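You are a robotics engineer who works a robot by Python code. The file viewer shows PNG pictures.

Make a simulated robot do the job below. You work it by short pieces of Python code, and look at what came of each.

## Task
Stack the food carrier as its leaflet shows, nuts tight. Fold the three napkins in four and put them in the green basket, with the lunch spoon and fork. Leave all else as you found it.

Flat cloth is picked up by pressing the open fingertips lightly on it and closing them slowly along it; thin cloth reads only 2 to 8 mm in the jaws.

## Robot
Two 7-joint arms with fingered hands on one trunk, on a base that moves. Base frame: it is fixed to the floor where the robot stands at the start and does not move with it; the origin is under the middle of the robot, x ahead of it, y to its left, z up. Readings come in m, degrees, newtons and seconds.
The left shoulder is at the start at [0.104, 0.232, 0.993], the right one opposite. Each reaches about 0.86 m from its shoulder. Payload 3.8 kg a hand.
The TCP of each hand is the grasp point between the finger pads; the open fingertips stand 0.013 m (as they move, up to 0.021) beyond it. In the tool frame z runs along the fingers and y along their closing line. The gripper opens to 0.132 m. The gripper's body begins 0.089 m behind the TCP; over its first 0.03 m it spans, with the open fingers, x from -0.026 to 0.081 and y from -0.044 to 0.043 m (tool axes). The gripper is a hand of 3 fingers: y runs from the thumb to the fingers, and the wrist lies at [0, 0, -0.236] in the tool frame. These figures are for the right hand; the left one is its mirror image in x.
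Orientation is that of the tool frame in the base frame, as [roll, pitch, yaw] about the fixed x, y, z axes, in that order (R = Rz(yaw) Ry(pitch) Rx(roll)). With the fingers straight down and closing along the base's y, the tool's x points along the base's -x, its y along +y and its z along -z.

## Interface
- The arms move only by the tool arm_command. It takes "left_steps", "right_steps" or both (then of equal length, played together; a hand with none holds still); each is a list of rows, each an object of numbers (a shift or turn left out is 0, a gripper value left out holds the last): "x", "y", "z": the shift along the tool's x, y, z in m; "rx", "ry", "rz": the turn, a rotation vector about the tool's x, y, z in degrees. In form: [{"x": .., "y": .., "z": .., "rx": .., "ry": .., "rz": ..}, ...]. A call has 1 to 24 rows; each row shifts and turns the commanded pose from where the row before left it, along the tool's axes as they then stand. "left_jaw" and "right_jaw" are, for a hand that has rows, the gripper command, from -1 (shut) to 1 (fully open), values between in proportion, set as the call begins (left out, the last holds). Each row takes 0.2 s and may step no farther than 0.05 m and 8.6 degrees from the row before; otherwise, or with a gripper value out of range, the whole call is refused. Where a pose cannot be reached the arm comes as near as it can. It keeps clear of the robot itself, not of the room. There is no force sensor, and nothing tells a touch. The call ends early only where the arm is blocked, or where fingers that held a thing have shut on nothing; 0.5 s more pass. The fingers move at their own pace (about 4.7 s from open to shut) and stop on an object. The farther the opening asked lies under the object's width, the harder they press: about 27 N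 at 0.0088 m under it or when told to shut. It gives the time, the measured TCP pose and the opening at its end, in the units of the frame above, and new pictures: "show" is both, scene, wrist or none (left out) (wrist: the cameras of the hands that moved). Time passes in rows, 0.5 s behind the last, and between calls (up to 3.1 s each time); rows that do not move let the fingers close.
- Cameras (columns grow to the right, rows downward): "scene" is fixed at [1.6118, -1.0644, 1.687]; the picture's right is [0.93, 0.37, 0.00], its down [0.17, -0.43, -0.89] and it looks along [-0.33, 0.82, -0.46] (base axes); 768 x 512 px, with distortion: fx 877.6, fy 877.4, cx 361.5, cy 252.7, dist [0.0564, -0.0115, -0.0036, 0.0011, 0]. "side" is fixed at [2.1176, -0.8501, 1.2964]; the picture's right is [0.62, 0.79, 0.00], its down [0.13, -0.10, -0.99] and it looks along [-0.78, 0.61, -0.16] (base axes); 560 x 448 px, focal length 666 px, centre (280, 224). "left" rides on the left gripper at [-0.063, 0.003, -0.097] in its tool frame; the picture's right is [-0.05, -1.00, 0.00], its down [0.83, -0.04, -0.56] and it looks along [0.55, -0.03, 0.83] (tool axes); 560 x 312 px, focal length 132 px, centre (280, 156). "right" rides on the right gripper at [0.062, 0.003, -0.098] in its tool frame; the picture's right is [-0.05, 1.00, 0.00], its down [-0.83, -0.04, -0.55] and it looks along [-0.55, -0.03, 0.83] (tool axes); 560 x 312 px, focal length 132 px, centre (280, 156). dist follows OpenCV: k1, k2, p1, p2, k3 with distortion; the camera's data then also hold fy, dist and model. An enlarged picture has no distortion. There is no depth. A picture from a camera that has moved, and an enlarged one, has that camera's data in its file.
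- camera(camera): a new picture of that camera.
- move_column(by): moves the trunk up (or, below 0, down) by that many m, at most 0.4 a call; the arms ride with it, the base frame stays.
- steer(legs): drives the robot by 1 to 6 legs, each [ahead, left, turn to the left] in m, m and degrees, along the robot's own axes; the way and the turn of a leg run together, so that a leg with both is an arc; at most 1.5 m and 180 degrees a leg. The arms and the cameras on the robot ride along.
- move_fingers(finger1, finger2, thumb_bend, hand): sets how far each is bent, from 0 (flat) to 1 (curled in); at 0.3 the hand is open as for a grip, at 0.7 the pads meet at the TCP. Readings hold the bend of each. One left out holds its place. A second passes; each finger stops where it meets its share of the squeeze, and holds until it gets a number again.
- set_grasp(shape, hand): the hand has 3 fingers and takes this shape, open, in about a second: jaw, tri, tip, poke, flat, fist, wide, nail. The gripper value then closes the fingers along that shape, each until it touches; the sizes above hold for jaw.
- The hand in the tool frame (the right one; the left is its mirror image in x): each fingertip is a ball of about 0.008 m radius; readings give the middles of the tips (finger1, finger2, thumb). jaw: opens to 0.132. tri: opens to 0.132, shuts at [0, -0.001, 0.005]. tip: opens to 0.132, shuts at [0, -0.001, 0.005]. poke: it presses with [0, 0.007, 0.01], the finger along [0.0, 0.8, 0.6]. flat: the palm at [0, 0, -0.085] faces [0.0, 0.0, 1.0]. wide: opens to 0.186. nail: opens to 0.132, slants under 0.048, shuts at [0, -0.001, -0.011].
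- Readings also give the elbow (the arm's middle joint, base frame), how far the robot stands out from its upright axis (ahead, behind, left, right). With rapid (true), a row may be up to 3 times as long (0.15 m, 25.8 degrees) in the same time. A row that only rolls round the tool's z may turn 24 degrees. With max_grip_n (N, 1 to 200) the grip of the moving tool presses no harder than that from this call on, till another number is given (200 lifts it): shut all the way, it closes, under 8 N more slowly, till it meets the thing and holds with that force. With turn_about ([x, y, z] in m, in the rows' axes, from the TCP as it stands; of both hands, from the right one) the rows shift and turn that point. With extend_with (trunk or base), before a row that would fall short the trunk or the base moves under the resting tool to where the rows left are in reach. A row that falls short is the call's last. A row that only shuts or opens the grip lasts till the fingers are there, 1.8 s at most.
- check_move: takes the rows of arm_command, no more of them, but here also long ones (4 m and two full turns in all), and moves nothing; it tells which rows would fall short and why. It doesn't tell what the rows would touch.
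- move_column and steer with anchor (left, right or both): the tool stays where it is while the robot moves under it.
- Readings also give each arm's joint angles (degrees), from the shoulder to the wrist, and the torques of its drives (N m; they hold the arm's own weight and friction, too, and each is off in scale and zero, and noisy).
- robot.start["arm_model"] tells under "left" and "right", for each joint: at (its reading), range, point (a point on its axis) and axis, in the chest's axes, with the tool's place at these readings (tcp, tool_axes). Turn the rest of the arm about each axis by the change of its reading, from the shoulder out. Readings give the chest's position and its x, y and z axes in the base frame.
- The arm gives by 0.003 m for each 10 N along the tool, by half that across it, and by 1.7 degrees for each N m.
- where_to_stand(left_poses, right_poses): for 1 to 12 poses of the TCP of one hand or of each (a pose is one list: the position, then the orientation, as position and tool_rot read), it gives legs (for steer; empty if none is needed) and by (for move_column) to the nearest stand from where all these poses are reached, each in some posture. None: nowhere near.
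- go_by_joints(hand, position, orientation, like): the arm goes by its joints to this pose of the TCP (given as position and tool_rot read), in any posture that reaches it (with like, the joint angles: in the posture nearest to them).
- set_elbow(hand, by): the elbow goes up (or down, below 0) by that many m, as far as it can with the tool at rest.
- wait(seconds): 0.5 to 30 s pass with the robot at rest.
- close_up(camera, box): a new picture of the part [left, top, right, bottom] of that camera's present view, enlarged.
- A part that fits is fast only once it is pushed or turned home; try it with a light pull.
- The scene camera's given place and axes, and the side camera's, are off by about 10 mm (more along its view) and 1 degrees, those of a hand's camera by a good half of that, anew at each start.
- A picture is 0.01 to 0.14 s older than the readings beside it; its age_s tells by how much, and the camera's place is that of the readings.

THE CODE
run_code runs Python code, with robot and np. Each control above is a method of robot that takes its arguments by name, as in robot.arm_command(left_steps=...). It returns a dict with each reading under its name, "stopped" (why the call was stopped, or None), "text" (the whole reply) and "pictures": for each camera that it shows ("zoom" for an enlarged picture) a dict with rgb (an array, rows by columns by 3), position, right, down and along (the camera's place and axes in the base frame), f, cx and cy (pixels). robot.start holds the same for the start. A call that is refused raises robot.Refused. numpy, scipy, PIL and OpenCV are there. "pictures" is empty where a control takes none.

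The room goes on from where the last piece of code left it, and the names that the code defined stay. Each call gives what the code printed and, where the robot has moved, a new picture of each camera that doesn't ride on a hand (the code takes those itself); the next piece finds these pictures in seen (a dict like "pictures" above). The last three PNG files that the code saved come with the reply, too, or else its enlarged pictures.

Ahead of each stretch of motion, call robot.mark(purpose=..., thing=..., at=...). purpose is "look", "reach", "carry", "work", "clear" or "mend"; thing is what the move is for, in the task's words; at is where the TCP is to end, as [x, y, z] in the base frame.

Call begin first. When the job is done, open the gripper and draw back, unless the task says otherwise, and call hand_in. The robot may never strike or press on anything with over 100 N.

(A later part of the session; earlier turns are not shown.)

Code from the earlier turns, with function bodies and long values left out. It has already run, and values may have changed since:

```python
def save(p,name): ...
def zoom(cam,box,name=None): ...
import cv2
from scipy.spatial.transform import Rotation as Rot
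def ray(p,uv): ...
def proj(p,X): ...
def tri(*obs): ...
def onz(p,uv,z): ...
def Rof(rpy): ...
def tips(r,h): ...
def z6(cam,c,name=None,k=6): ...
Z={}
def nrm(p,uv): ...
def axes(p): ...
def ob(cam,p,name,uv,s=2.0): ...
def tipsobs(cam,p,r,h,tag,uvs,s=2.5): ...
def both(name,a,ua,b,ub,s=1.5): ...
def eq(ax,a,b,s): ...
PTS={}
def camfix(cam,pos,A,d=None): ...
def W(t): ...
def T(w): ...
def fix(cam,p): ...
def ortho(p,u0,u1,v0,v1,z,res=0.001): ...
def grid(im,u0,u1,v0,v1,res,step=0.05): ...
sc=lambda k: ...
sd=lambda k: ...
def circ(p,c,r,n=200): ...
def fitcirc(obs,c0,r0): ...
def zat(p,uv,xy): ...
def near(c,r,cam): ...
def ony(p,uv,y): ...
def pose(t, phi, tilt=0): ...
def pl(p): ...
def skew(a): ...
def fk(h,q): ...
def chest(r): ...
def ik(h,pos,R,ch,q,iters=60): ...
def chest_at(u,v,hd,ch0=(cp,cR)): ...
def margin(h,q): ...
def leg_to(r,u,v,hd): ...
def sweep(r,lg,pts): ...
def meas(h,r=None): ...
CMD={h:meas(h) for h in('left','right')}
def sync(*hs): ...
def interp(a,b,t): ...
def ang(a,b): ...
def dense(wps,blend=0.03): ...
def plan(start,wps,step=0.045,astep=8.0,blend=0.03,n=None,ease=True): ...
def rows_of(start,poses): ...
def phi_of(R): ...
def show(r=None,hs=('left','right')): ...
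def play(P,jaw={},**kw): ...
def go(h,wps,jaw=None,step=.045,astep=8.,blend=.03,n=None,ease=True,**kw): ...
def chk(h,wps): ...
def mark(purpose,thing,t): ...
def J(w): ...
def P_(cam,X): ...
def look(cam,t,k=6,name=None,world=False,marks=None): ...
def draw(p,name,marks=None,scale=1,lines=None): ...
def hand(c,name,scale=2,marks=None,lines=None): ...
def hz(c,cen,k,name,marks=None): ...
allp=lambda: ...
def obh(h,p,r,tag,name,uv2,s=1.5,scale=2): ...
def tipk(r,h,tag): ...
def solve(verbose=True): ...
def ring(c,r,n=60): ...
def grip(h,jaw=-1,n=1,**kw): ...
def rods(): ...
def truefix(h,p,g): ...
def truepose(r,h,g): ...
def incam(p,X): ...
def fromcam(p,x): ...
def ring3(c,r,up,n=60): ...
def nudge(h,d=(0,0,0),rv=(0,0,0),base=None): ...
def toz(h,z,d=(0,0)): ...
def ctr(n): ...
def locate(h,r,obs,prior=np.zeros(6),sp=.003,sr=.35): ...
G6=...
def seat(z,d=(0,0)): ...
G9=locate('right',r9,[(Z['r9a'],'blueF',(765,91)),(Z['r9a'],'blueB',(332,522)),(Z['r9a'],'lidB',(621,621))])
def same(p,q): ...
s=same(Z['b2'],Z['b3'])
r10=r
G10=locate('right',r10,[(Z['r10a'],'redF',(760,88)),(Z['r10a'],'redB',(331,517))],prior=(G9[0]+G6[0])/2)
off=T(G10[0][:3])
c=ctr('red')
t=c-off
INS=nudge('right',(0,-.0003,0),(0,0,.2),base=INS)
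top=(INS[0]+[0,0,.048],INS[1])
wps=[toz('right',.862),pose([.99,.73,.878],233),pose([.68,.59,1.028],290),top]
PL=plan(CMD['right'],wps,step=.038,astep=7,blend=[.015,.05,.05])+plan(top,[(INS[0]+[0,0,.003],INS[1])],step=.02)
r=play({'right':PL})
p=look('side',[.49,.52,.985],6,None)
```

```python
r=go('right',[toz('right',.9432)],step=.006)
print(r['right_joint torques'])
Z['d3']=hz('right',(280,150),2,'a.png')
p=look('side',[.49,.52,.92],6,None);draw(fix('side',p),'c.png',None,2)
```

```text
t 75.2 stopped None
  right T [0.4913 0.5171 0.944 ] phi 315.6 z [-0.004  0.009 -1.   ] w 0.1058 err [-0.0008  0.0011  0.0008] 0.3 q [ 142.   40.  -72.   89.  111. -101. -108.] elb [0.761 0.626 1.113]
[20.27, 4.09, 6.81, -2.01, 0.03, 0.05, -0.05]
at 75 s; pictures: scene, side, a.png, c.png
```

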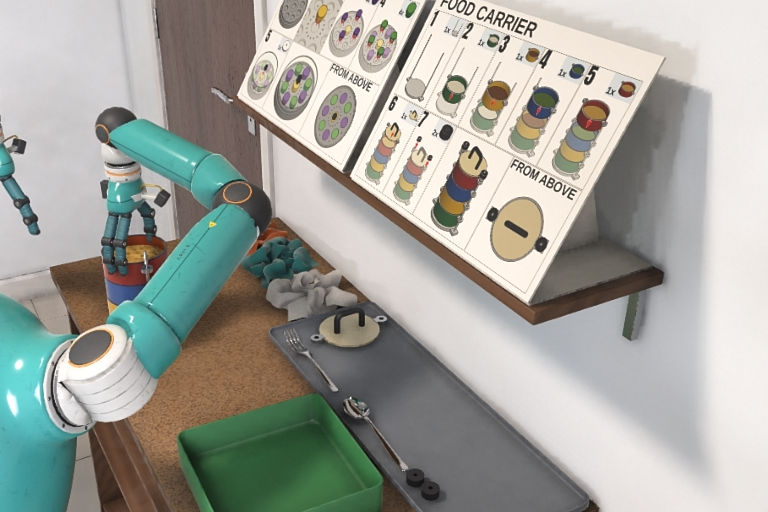

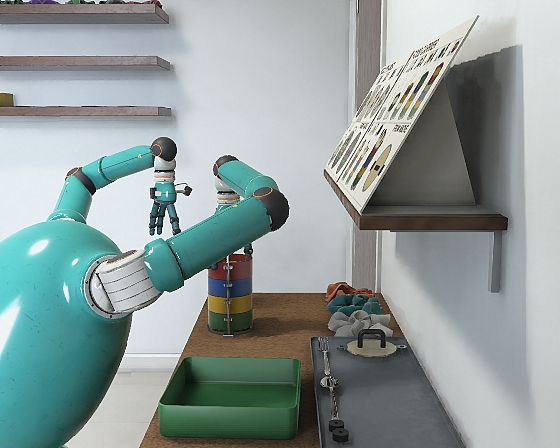

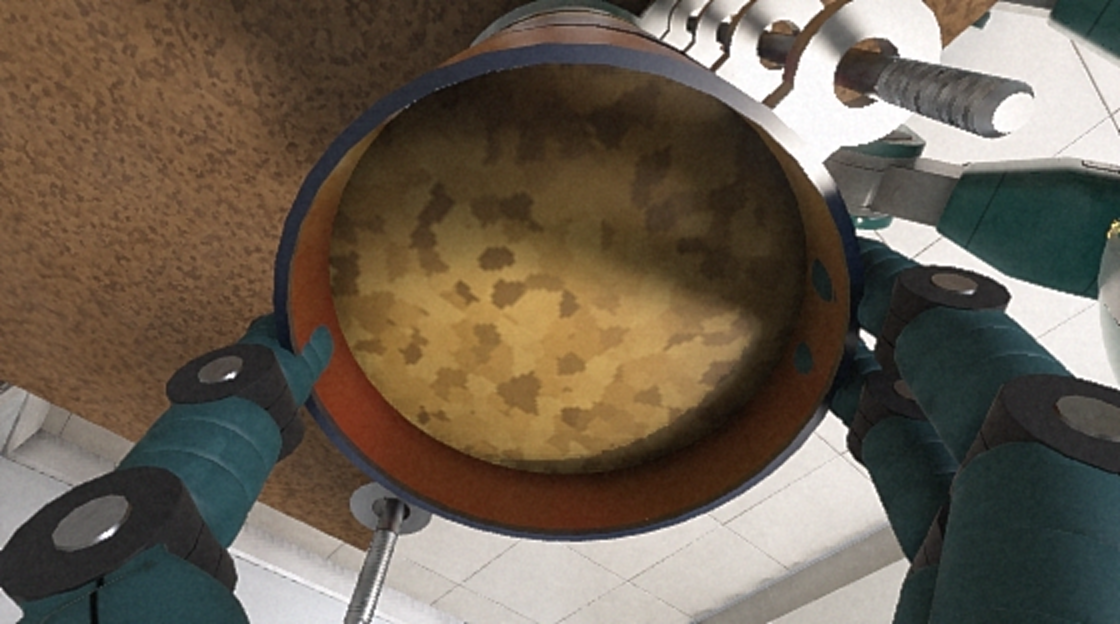

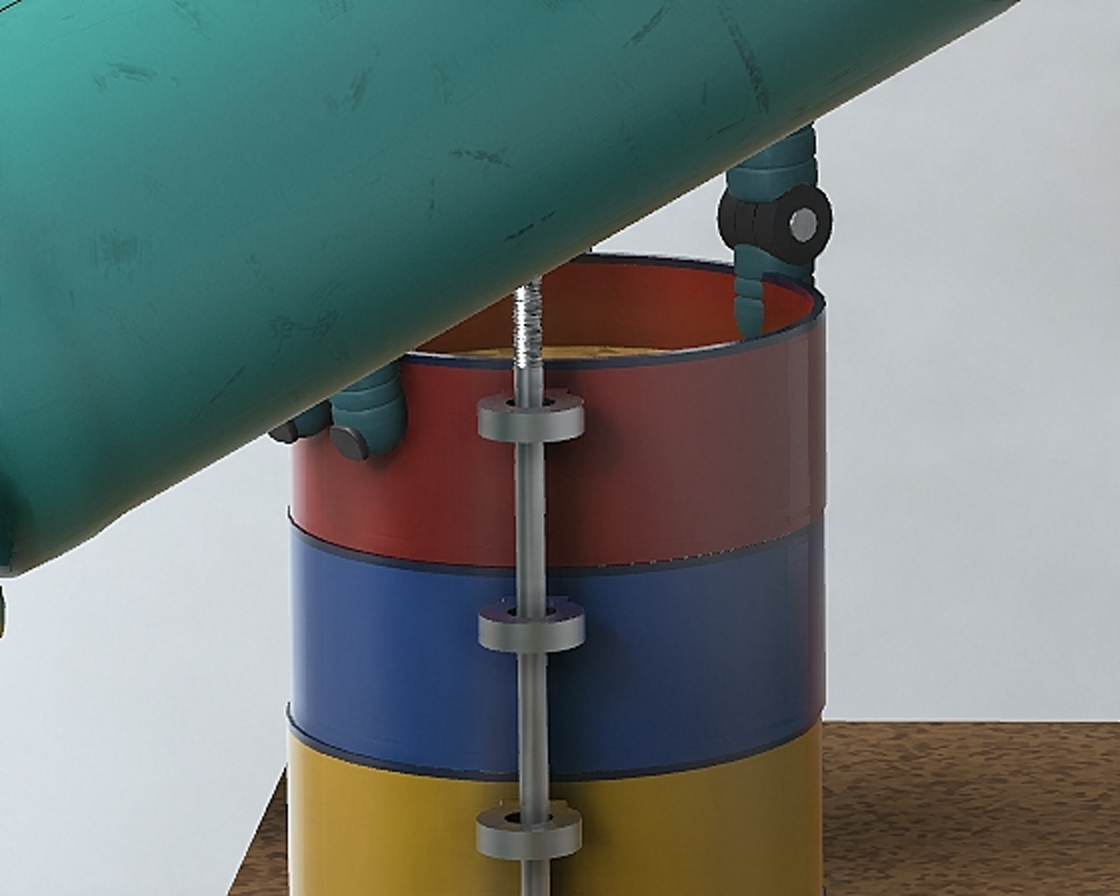

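```python
mark('clear','red tin',[.492,.517,1.0])
r=play({'right':[CMD['right']]*3+plan(CMD['right'],[toz('right',1.008)],step=.035)},{'right':1})
c=ctr('lid');print(c)
mark('reach','lid',[c[0],c[1],.812])
wps=[pose([.58,.61,1.005],272),pose([.655,.725,.875],222),pose([c[0]-.002,c[1]-.0045,.845],180)]
r=go('right',wps,jaw=J(.045),step=.048,astep=8.4,blend=[.05,.05]);r11=r
Z['r11a']=hz('right',(285,140),2.0,'a.png',allp())
R11=hand('right','b.png')
p=look('side',[.67,.87,.82],6,None);draw(fix('side',p),'c.png',tips(r,'right'),2)
```

```text
t 77.5 stopped None
  right T [0.4921 0.5167 1.0088] phi 315.8 z [-0.003  0.007 -1.   ] w 0.1315 err [-0.      0.0007  0.0008] 0.2 q [ 149.   39.  -70.   80.  115. -107. -111.] elb [0.759 0.607 1.146]
[0.6701 0.8662 0.7783]
t 81.5 stopped None
  right T [0.668  0.8628 0.8455] phi 179.9 z [-0.    -0.003 -1.   ] w 0.0443 err [-0.      0.0012  0.0005] 0.2 q [131.  67. -90.  63. 105. -92. -31.] elb [0.906 0.683 1.064]
at 81 s; pictures: scene, side, a.png, b.png, c.png
```

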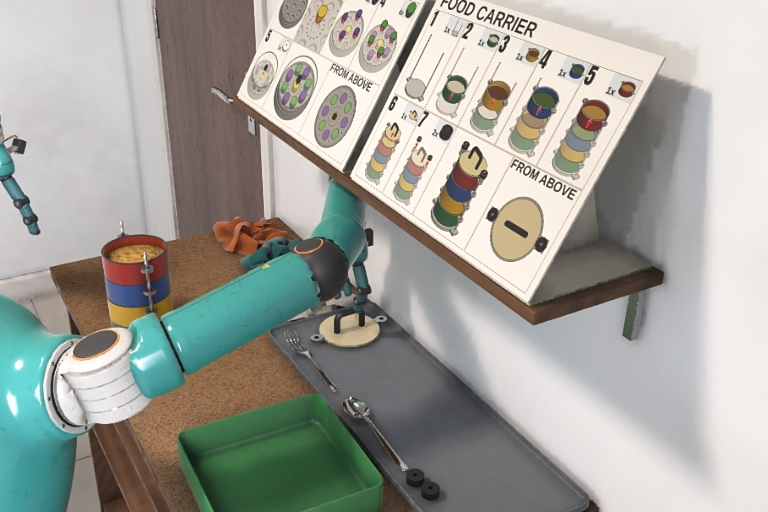

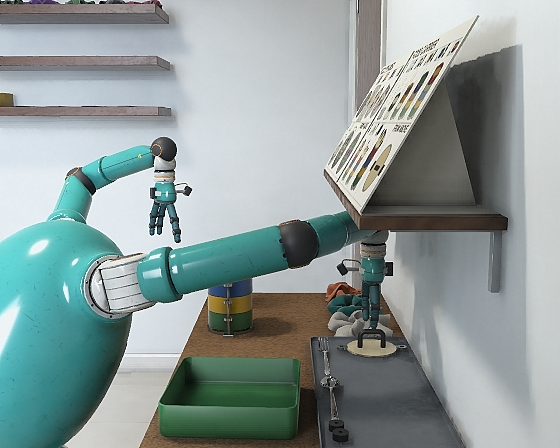

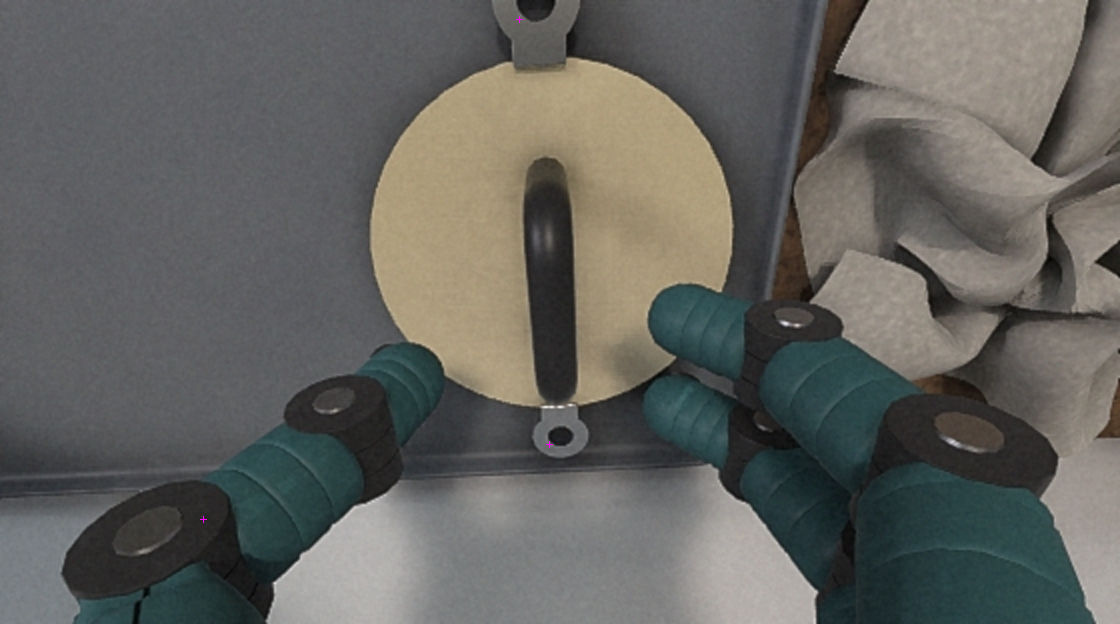

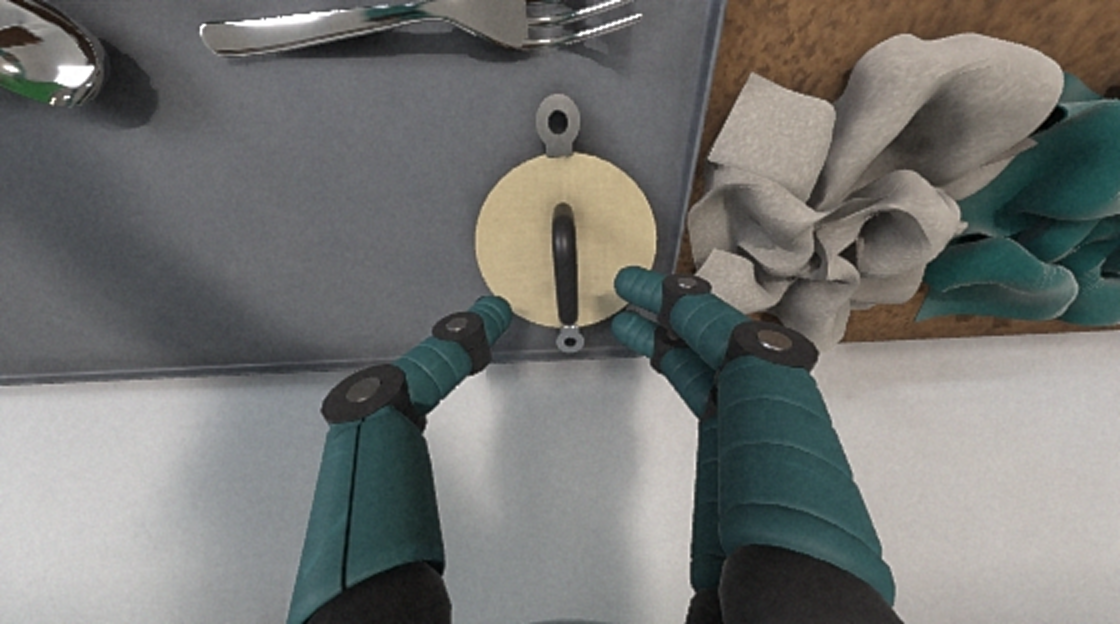

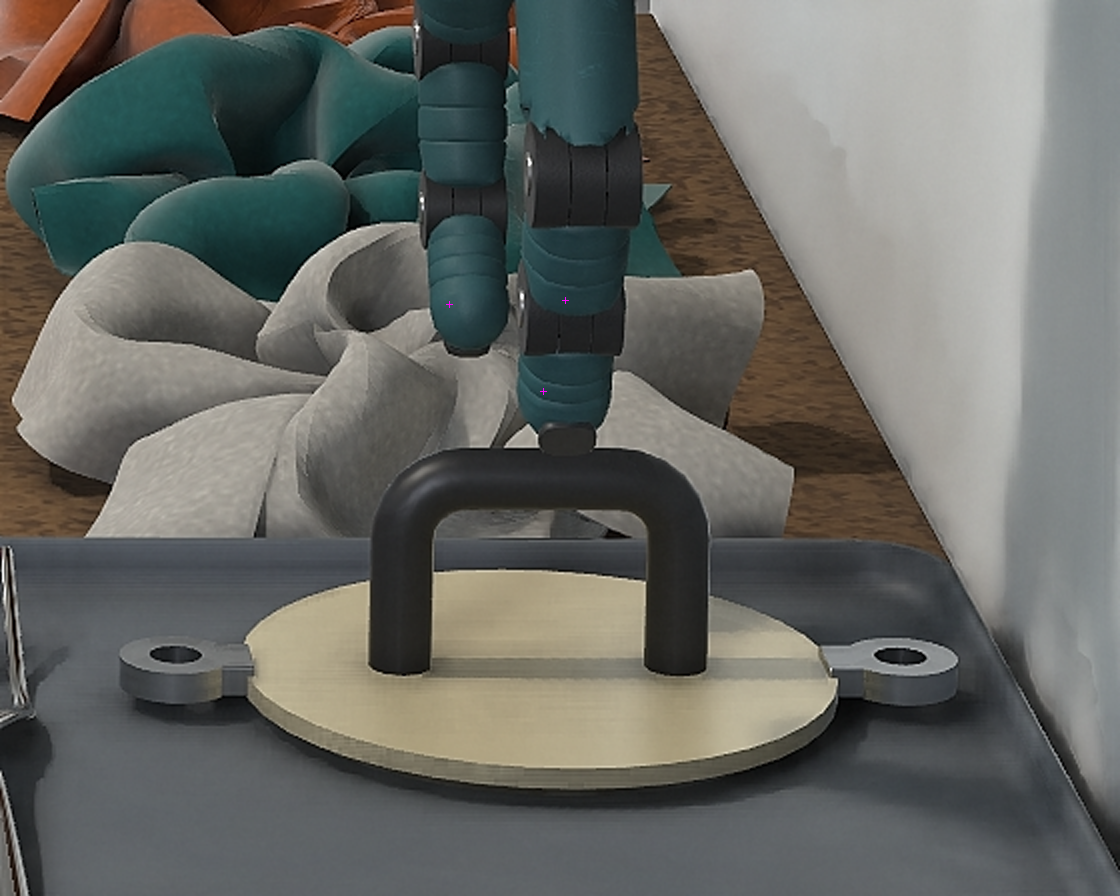

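```python
pf=fix('side',p);zb=[zat(pf,(540/2,y/2),W(c)) for y in(449,510)];print(zb)
G11=locate('right',r11,[(Z['r11a'],'lidF',(535,2)),(Z['r11a'],'lidB',(561,436))],prior=G9[0])
off=T(G11[0][:3]);t=c-off;zc=np.mean(zb)
r=go('right',[pose([t[0],t[1],.832],180.3),pose([t[0],t[1],zc+.005-.0015-off[2]-.0006],180.3)],jaw=J(.03),step=.014,blend=.006)
r=grip('right');r12=r;print(r['right_fingertips'])
Z['l1']=hz('right',(285,125),1.6,'a.png')
p=look('side',[.67,.87,.81],6,None);draw(fix('side',p),'c.png',tips(r,'right'),2)
```

```text
[np.float64(0.8198435552800989), np.float64(0.8074798923887314)]
offset [0.0045 0.0031 0.0002] [ 0.08 -0.18 -0.19] res [-0.  -0.1 -0.   0.2]
t 82.6 stopped None
  right T [0.6654 0.8642 0.8166] phi 180.4 z [ 0.    -0.002 -1.   ] w 0.03 err [-0.0002  0.0012  0.0002] 0.1 q [128.  66. -90.  64. 104. -89. -31.] elb [0.906 0.687 1.051]
t 84.3 stopped None
  right T [0.6653 0.8643 0.8166] phi 180.4 z [ 0.    -0.002 -1.   ] w 0.0095 err [-0.0002  0.0012  0.0002] 0.1 q [128.  66. -90.  64. 104. -89. -31.] elb [0.906 0.687 1.051]
[[0.0115, 0.0098, 0.0056], [-0.012, 0.0112, 0.005], [-0.0004, -0.0123, 0.0033]]
at 84 s; pictures: scene, side, a.png, c.png
```

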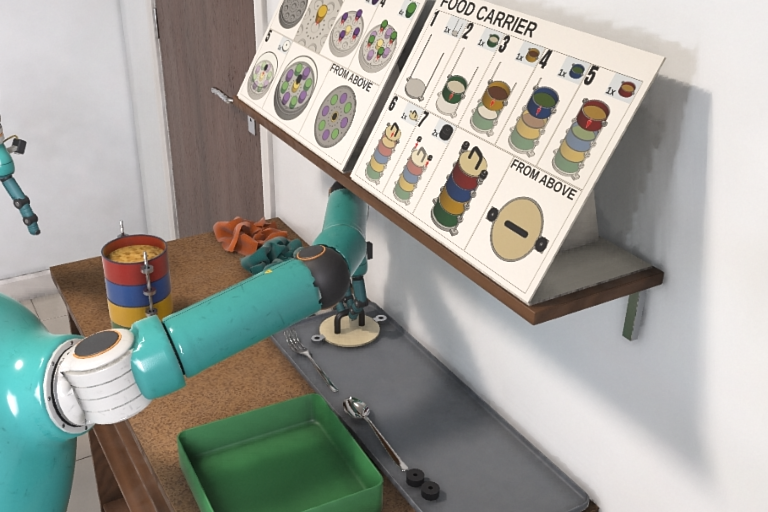

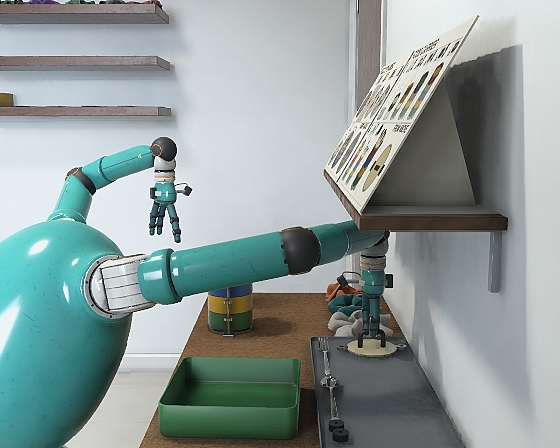

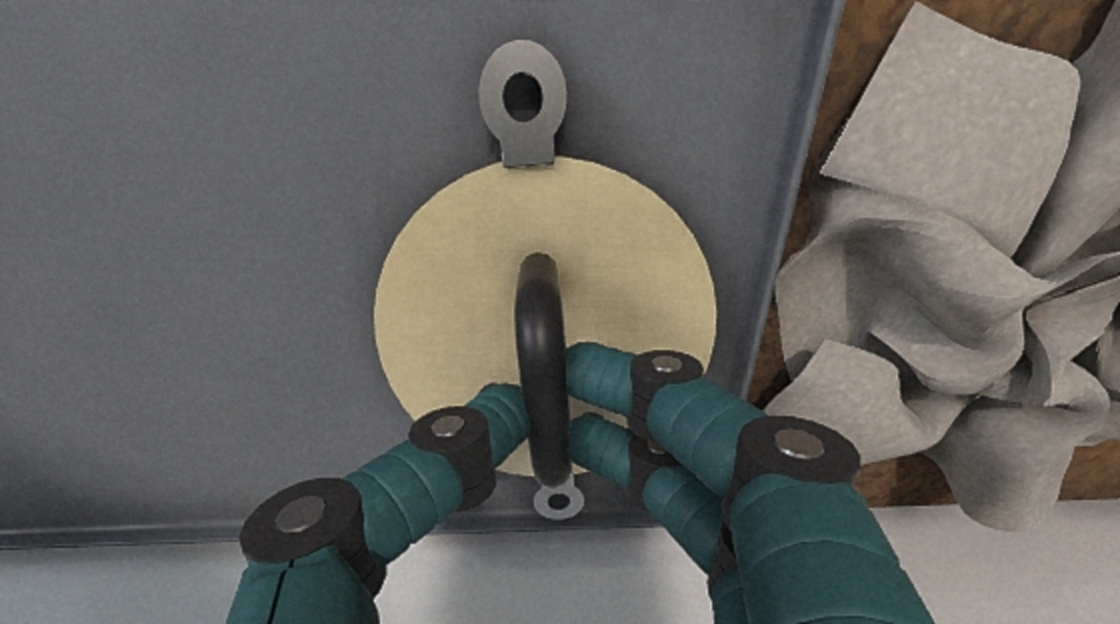

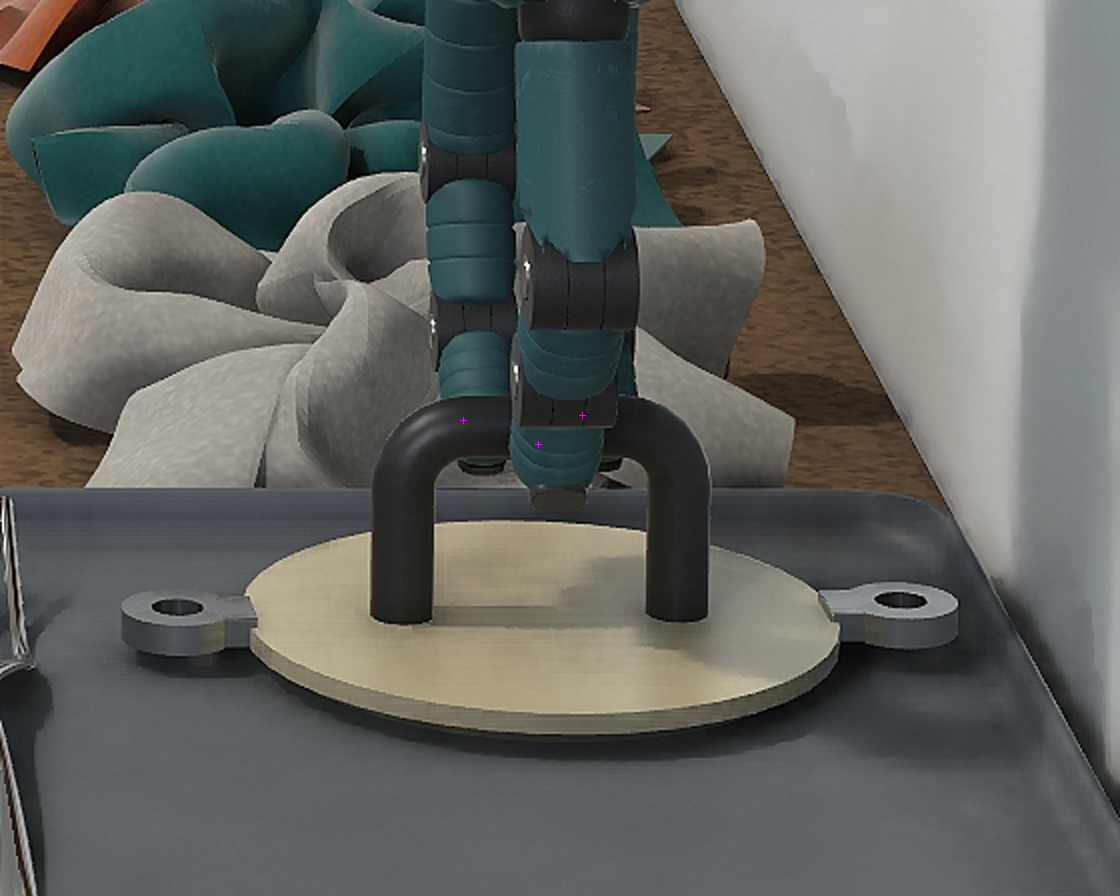

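```python
pl1=truefix('right',Z['l1'],(G11[0],np.array(r12['right_position'])))
F_=tri((pl1,(522/2,96/2)),(fix('side',p),(177/2,606/2)));B_=tri((pl1,(558/2,501/2)),(fix('side',p),(902/2,600/2)));print(T(F_[0]),F_[1],T(B_[0]),B_[1])
F_,B_=F_[0],B_[0];d=T(B_-F_);yaw=np.degrees(np.arctan2(d[1],d[0]));print(np.linalg.norm(d),yaw)
lidc=(incam(pl1,F_),incam(pl1,B_));lidup=axes(pl1).T@[0,0,1]
tcp=np.array(r12['right_position'])+G11[0][:3];rel=T((F_+B_)/2-tcp);print('rel',rel)
turn=180.68-yaw+0.15;rel2=Rot.from_euler('z',turn,degrees=True).apply(rel)
CC=T((PTS['rodA_top']+PTS['rodB_top'])/2);t=CC-rel2-np.array([-.0027,.0024,0]);print(t,180.3+turn)
mark('carry','lid',[t[0],t[1],.998])
wps=[toz('right',.85),pose([.665,.735,.872],195),pose([.645,.62,1.035],240),pose([t[0],t[1],1.036],180.3+turn)]
print(chk('right',wps))
r=go('right',wps,step=.04,astep=7.5,blend=[.012,.04,.04]);r13=r
Z['l2']=hz('right',(285,125),1.6,'a.png')
Z['sc_13']=look('scene',[.49,.52,.99],6,'b.png',marks=rods())
Z['sd_13']=look('side',[.49,.52,.985],6,None);draw(sd('sd_13'),'c.png',rods(),2)
```

```text
[0.6729 0.7948 0.7785] [0.0008, 0.0008] [0.6683 0.9378 0.7788] [0.0, 0.0]
0.14307412731297017 91.81472958662546
rel [ 0.0008 -0.0011 -0.0381]
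[0.4916 0.5158 1.0153] 269.31527041337455
every row is in reach
right fingertips at the last pose, as now bent (base frame): [[0.71, 0.076, 1.031], [0.691, 0.09, 1.031], [0.715, 0.1, 1.034]]
t 88.1 stopped None
  right T [0.4909 0.516  1.0363] phi 269.3 z [-0.003  0.    -1.   ] w 0.0097 err [-0.0007  0.0002  0.0003] 0.2 q [ 154.   38.  -73.   75.  118. -108.  -68.] elb [0.76  0.593 1.167]
at 88 s; pictures: scene, side, a.png, b.png, c.png
```

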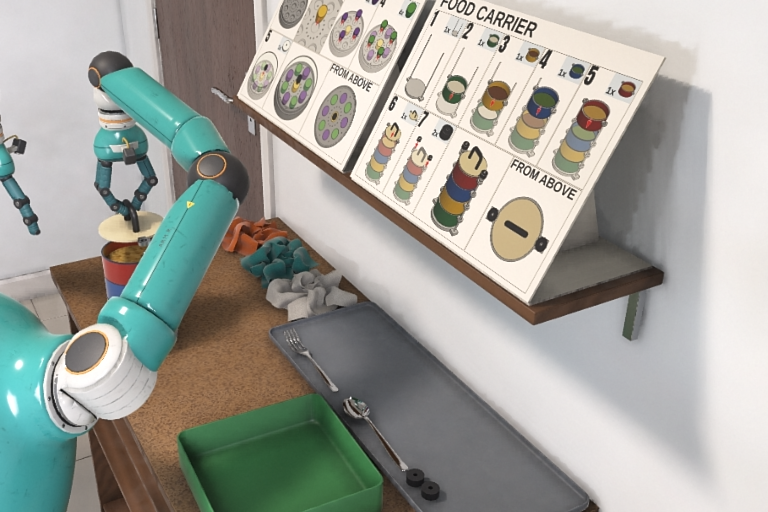

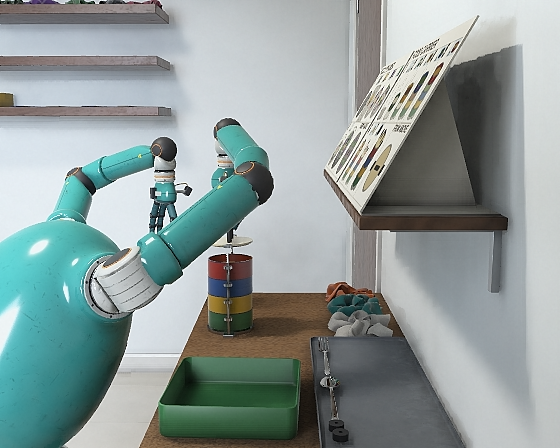

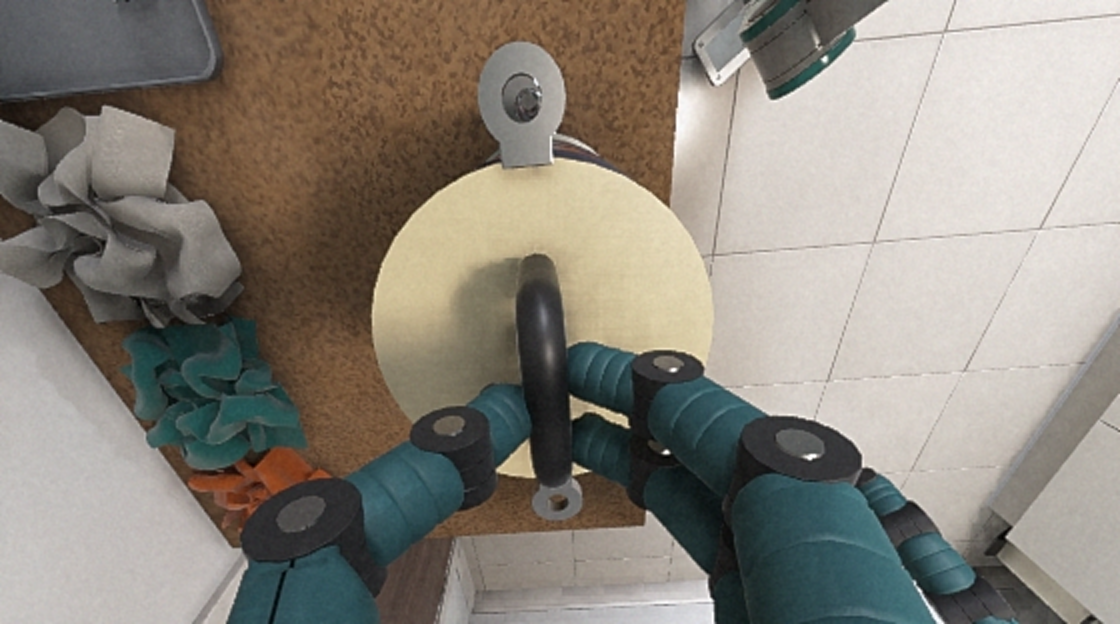

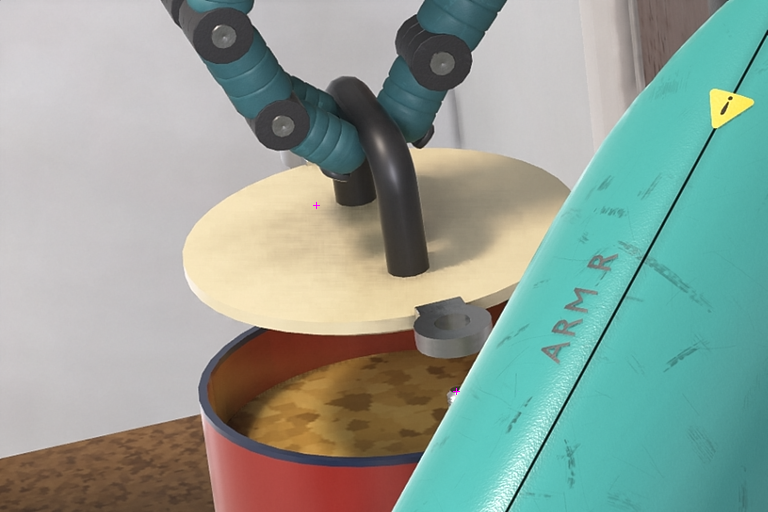

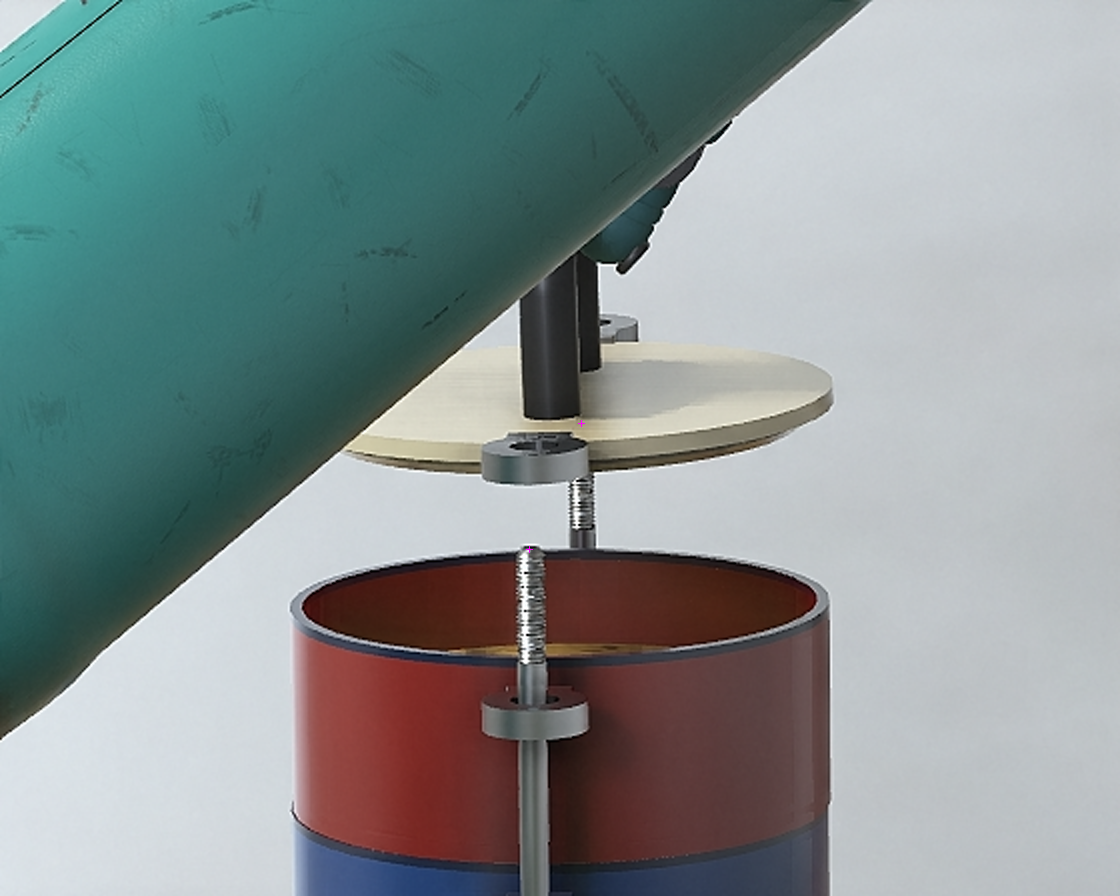

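```python
lb,e=tri((sc('sc_13'),(453,320)),(sd('sd_13'),(535/2,445/2)));print(T(lb),e,T(PTS['rodB_top']))
Z['l2a']=hz('right',(272,58),6,'a.png')
c0=W([.4905,.5203,lb[2]-.002]);up=np.array([0,0,1.])
draw(sd('sd_13'),'b.png',lines=[ring3(c0,.058,up)],scale=2);draw(sc('sc_13'),'c.png',lines=[ring3(c0,.058,up)])
```

```text
[0.5596 0.5214 0.999 ] [0.0003, 0.0003] [0.5611 0.5198 0.9772]
at 88 s; pictures: a.png, b.png, c.png
```

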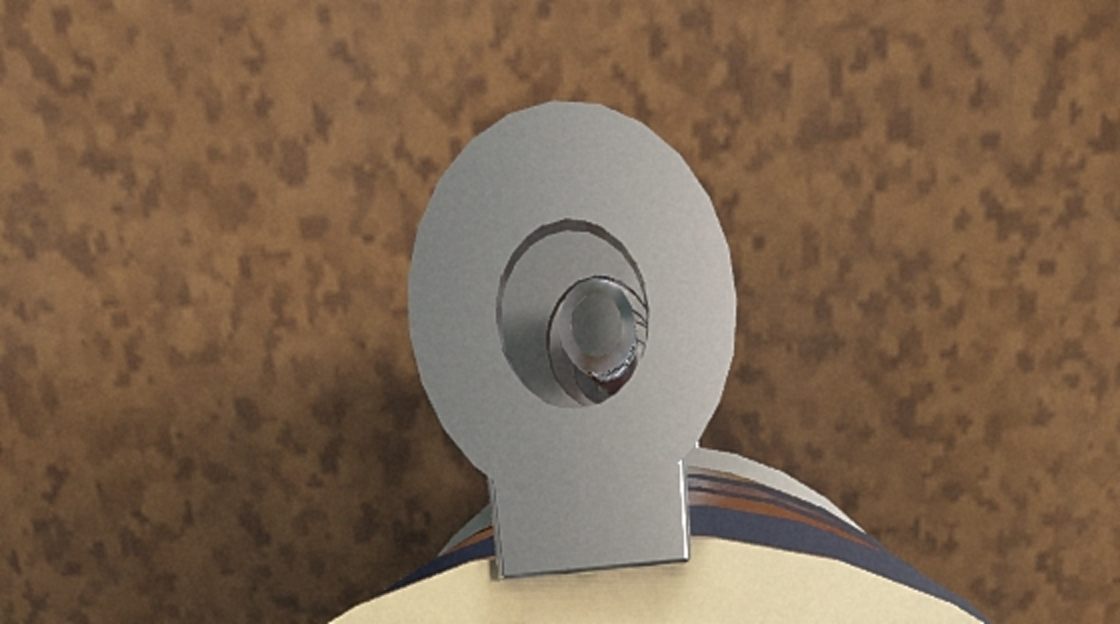

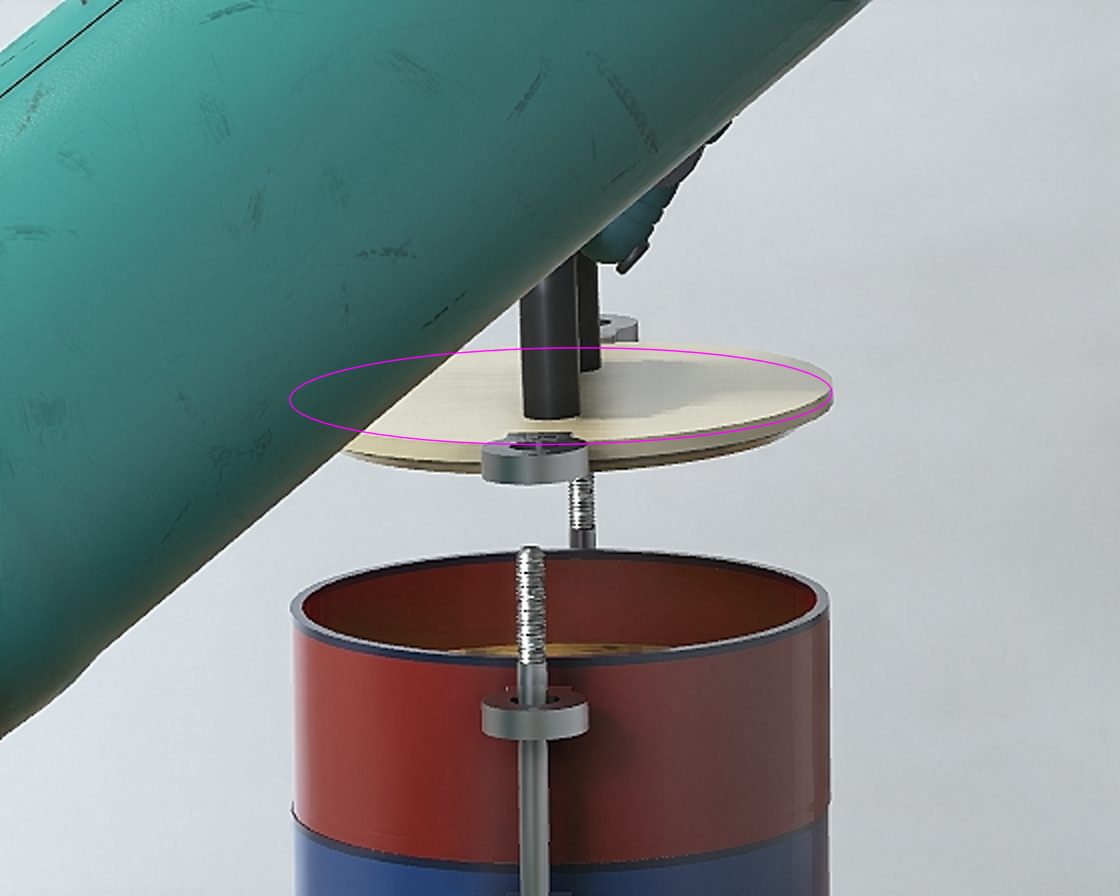

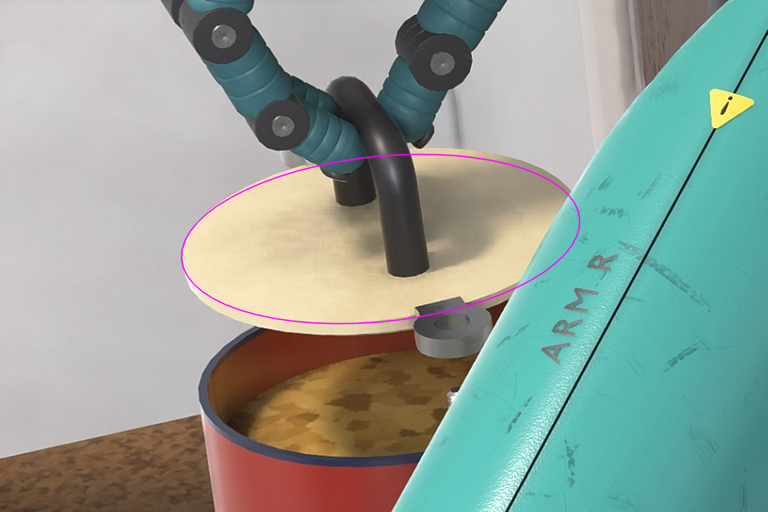

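```python
zr=zat(sd('sd_13'),(560/2,603/2),W([.49,.519,0]));print('rim',zr, 'lid edge',zat(sd('sd_13'),(832/2,397/2),W([.49,.578,0])),zat(sd('sd_13'),(832/2,378/2),W([.49,.578,0])))
a=nudge('right',(.0012,0,-.010),(-2,0,0));b=nudge('right',(0,0,-.020),base=a)
r=go('right',[a,b],step=.006,blend=0)
Z['l3']=hz('right',(285,125),1.6,'a.png')
Z['sd_14']=look('side',[.49,.52,.965],6,None);draw(sd('sd_14'),'c.png',None,2)
```

```text
rim 0.9510076359151429 lid edge 0.9962507540369111 1.0003894448472426
t 89.7 stopped None
  right T [0.4925 0.517  1.0065] phi 269.2 z [ 0.003 -0.031 -1.   ] w 0.0097 err [-0.0003  0.0012  0.0005] 0.3 q [ 150.   40.  -73.   79.  118. -105.  -66.] elb [0.764 0.608 1.15 ]
at 90 s; pictures: scene, side, a.png, c.png
```

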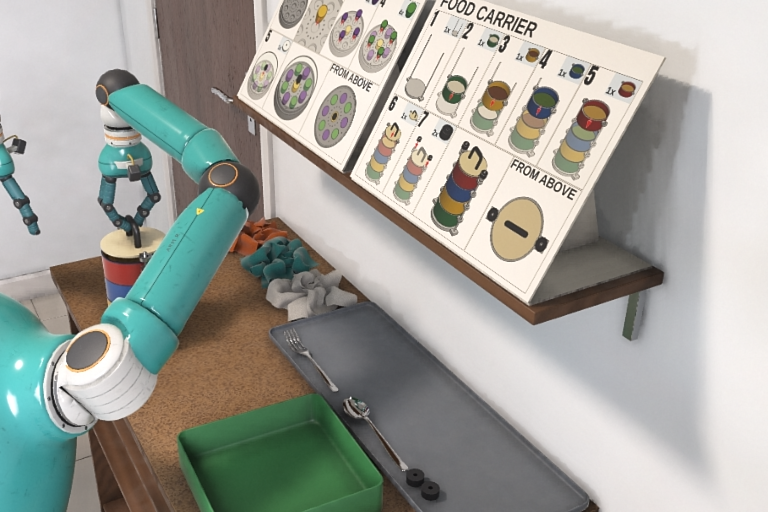

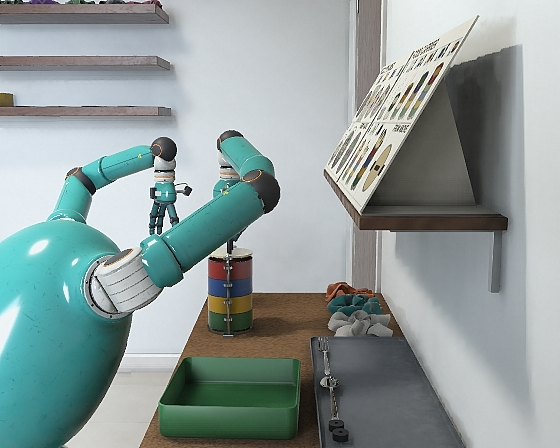

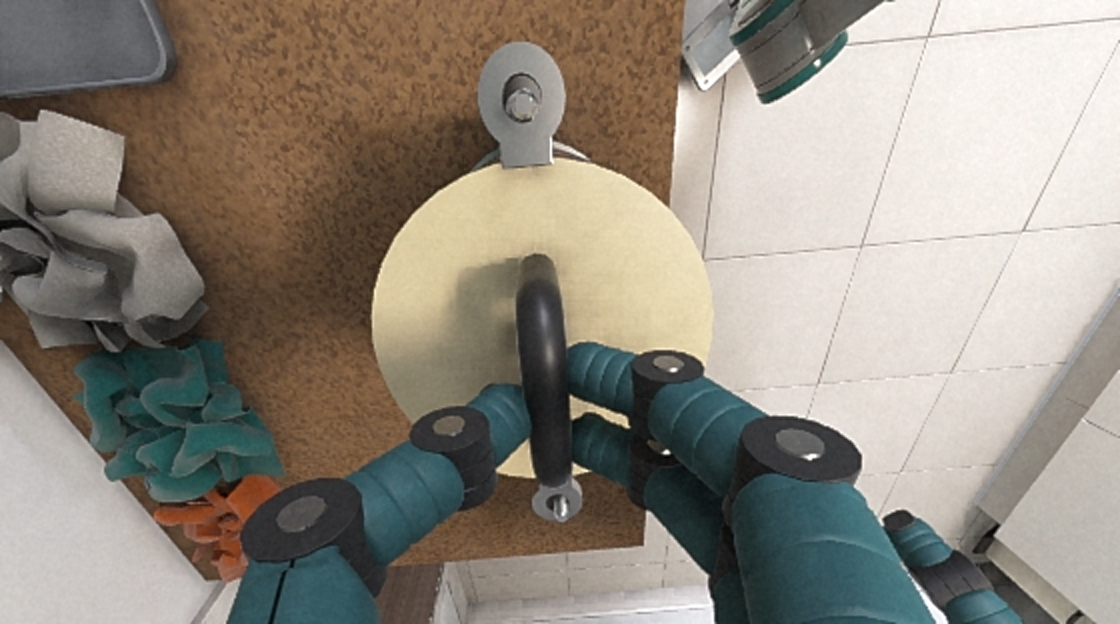

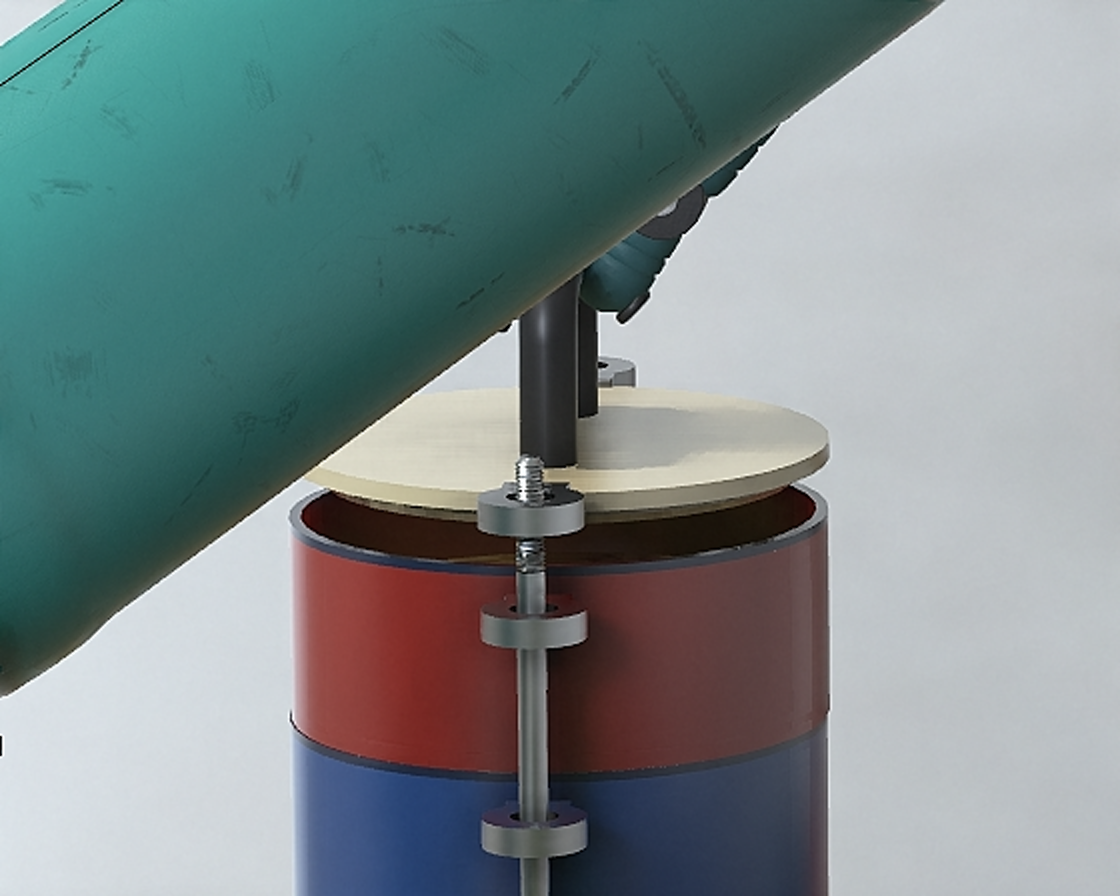

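```python
r=go('right',[nudge('right',(0,0,-.013))],step=.005)
print(r['right_joint torques'])
Z['sd_15']=look('side',[.49,.52,.955],6,None);draw(sd('sd_15'),'c.png',None,2)
Z['sc_15']=look('scene',[.49,.52,.96],6,'b.png')
```

```text
t 90.8 stopped None
  right T [0.4923 0.5168 0.9943] phi 269.2 z [ 0.001 -0.031 -1.   ] w 0.0097 err [-0.0005  0.001   0.0013] 0.2 q [ 148.   40.  -73.   81.  117. -104.  -66.] elb [0.764 0.612 1.143]
[17.81, 3.8, 5.95, -2.49, -0.03, 0.03, -0.05]
at 91 s; pictures: scene, side, c.png, b.png
```

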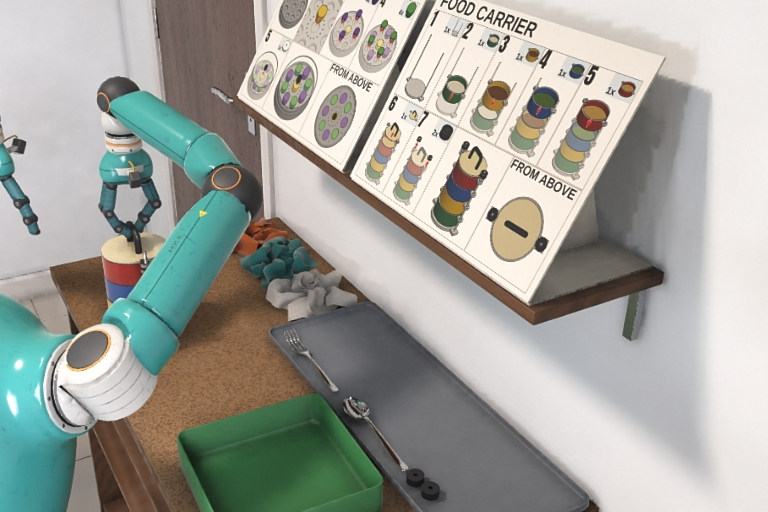

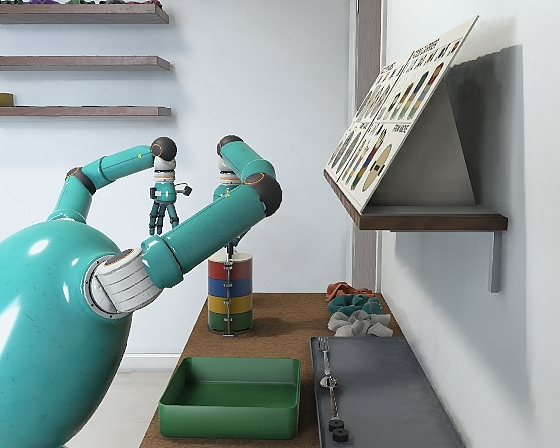

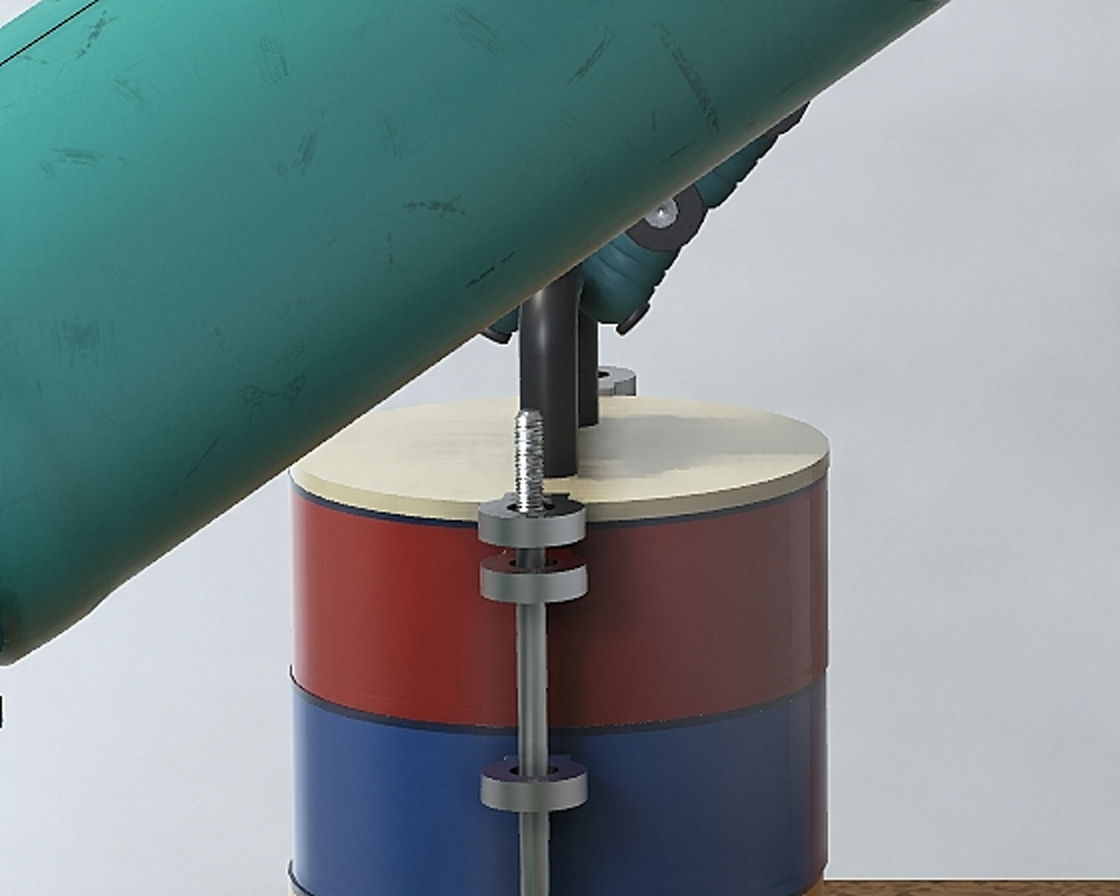

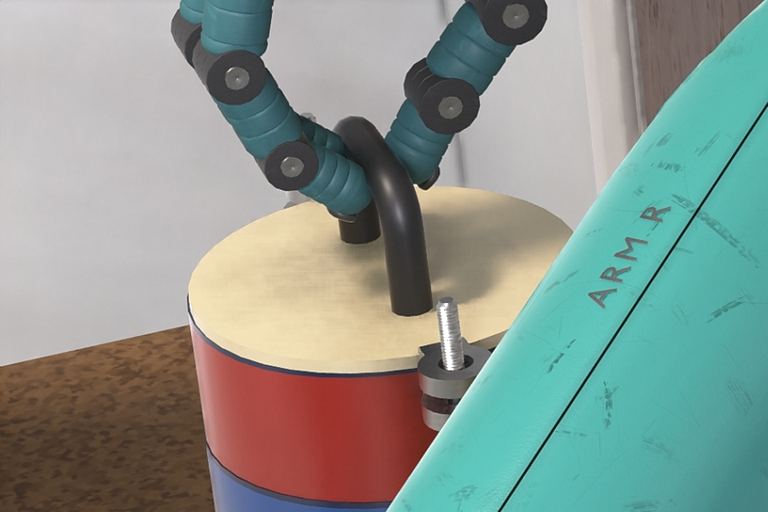

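```python
Z['sc_n']=look('scene',[1.10,.75,.775],6,'a.png')
Z['sd_n']=look('side',[1.10,.745,.785],6,None);draw(sd('sd_n'),'b.png',None,2)
Z['sd_tr']=look('side',[.62,.76,.775],6,None);draw(sd('sd_tr'),'c.png',None,2)
```

```text
at 91 s; pictures: a.png, b.png, c.png
```

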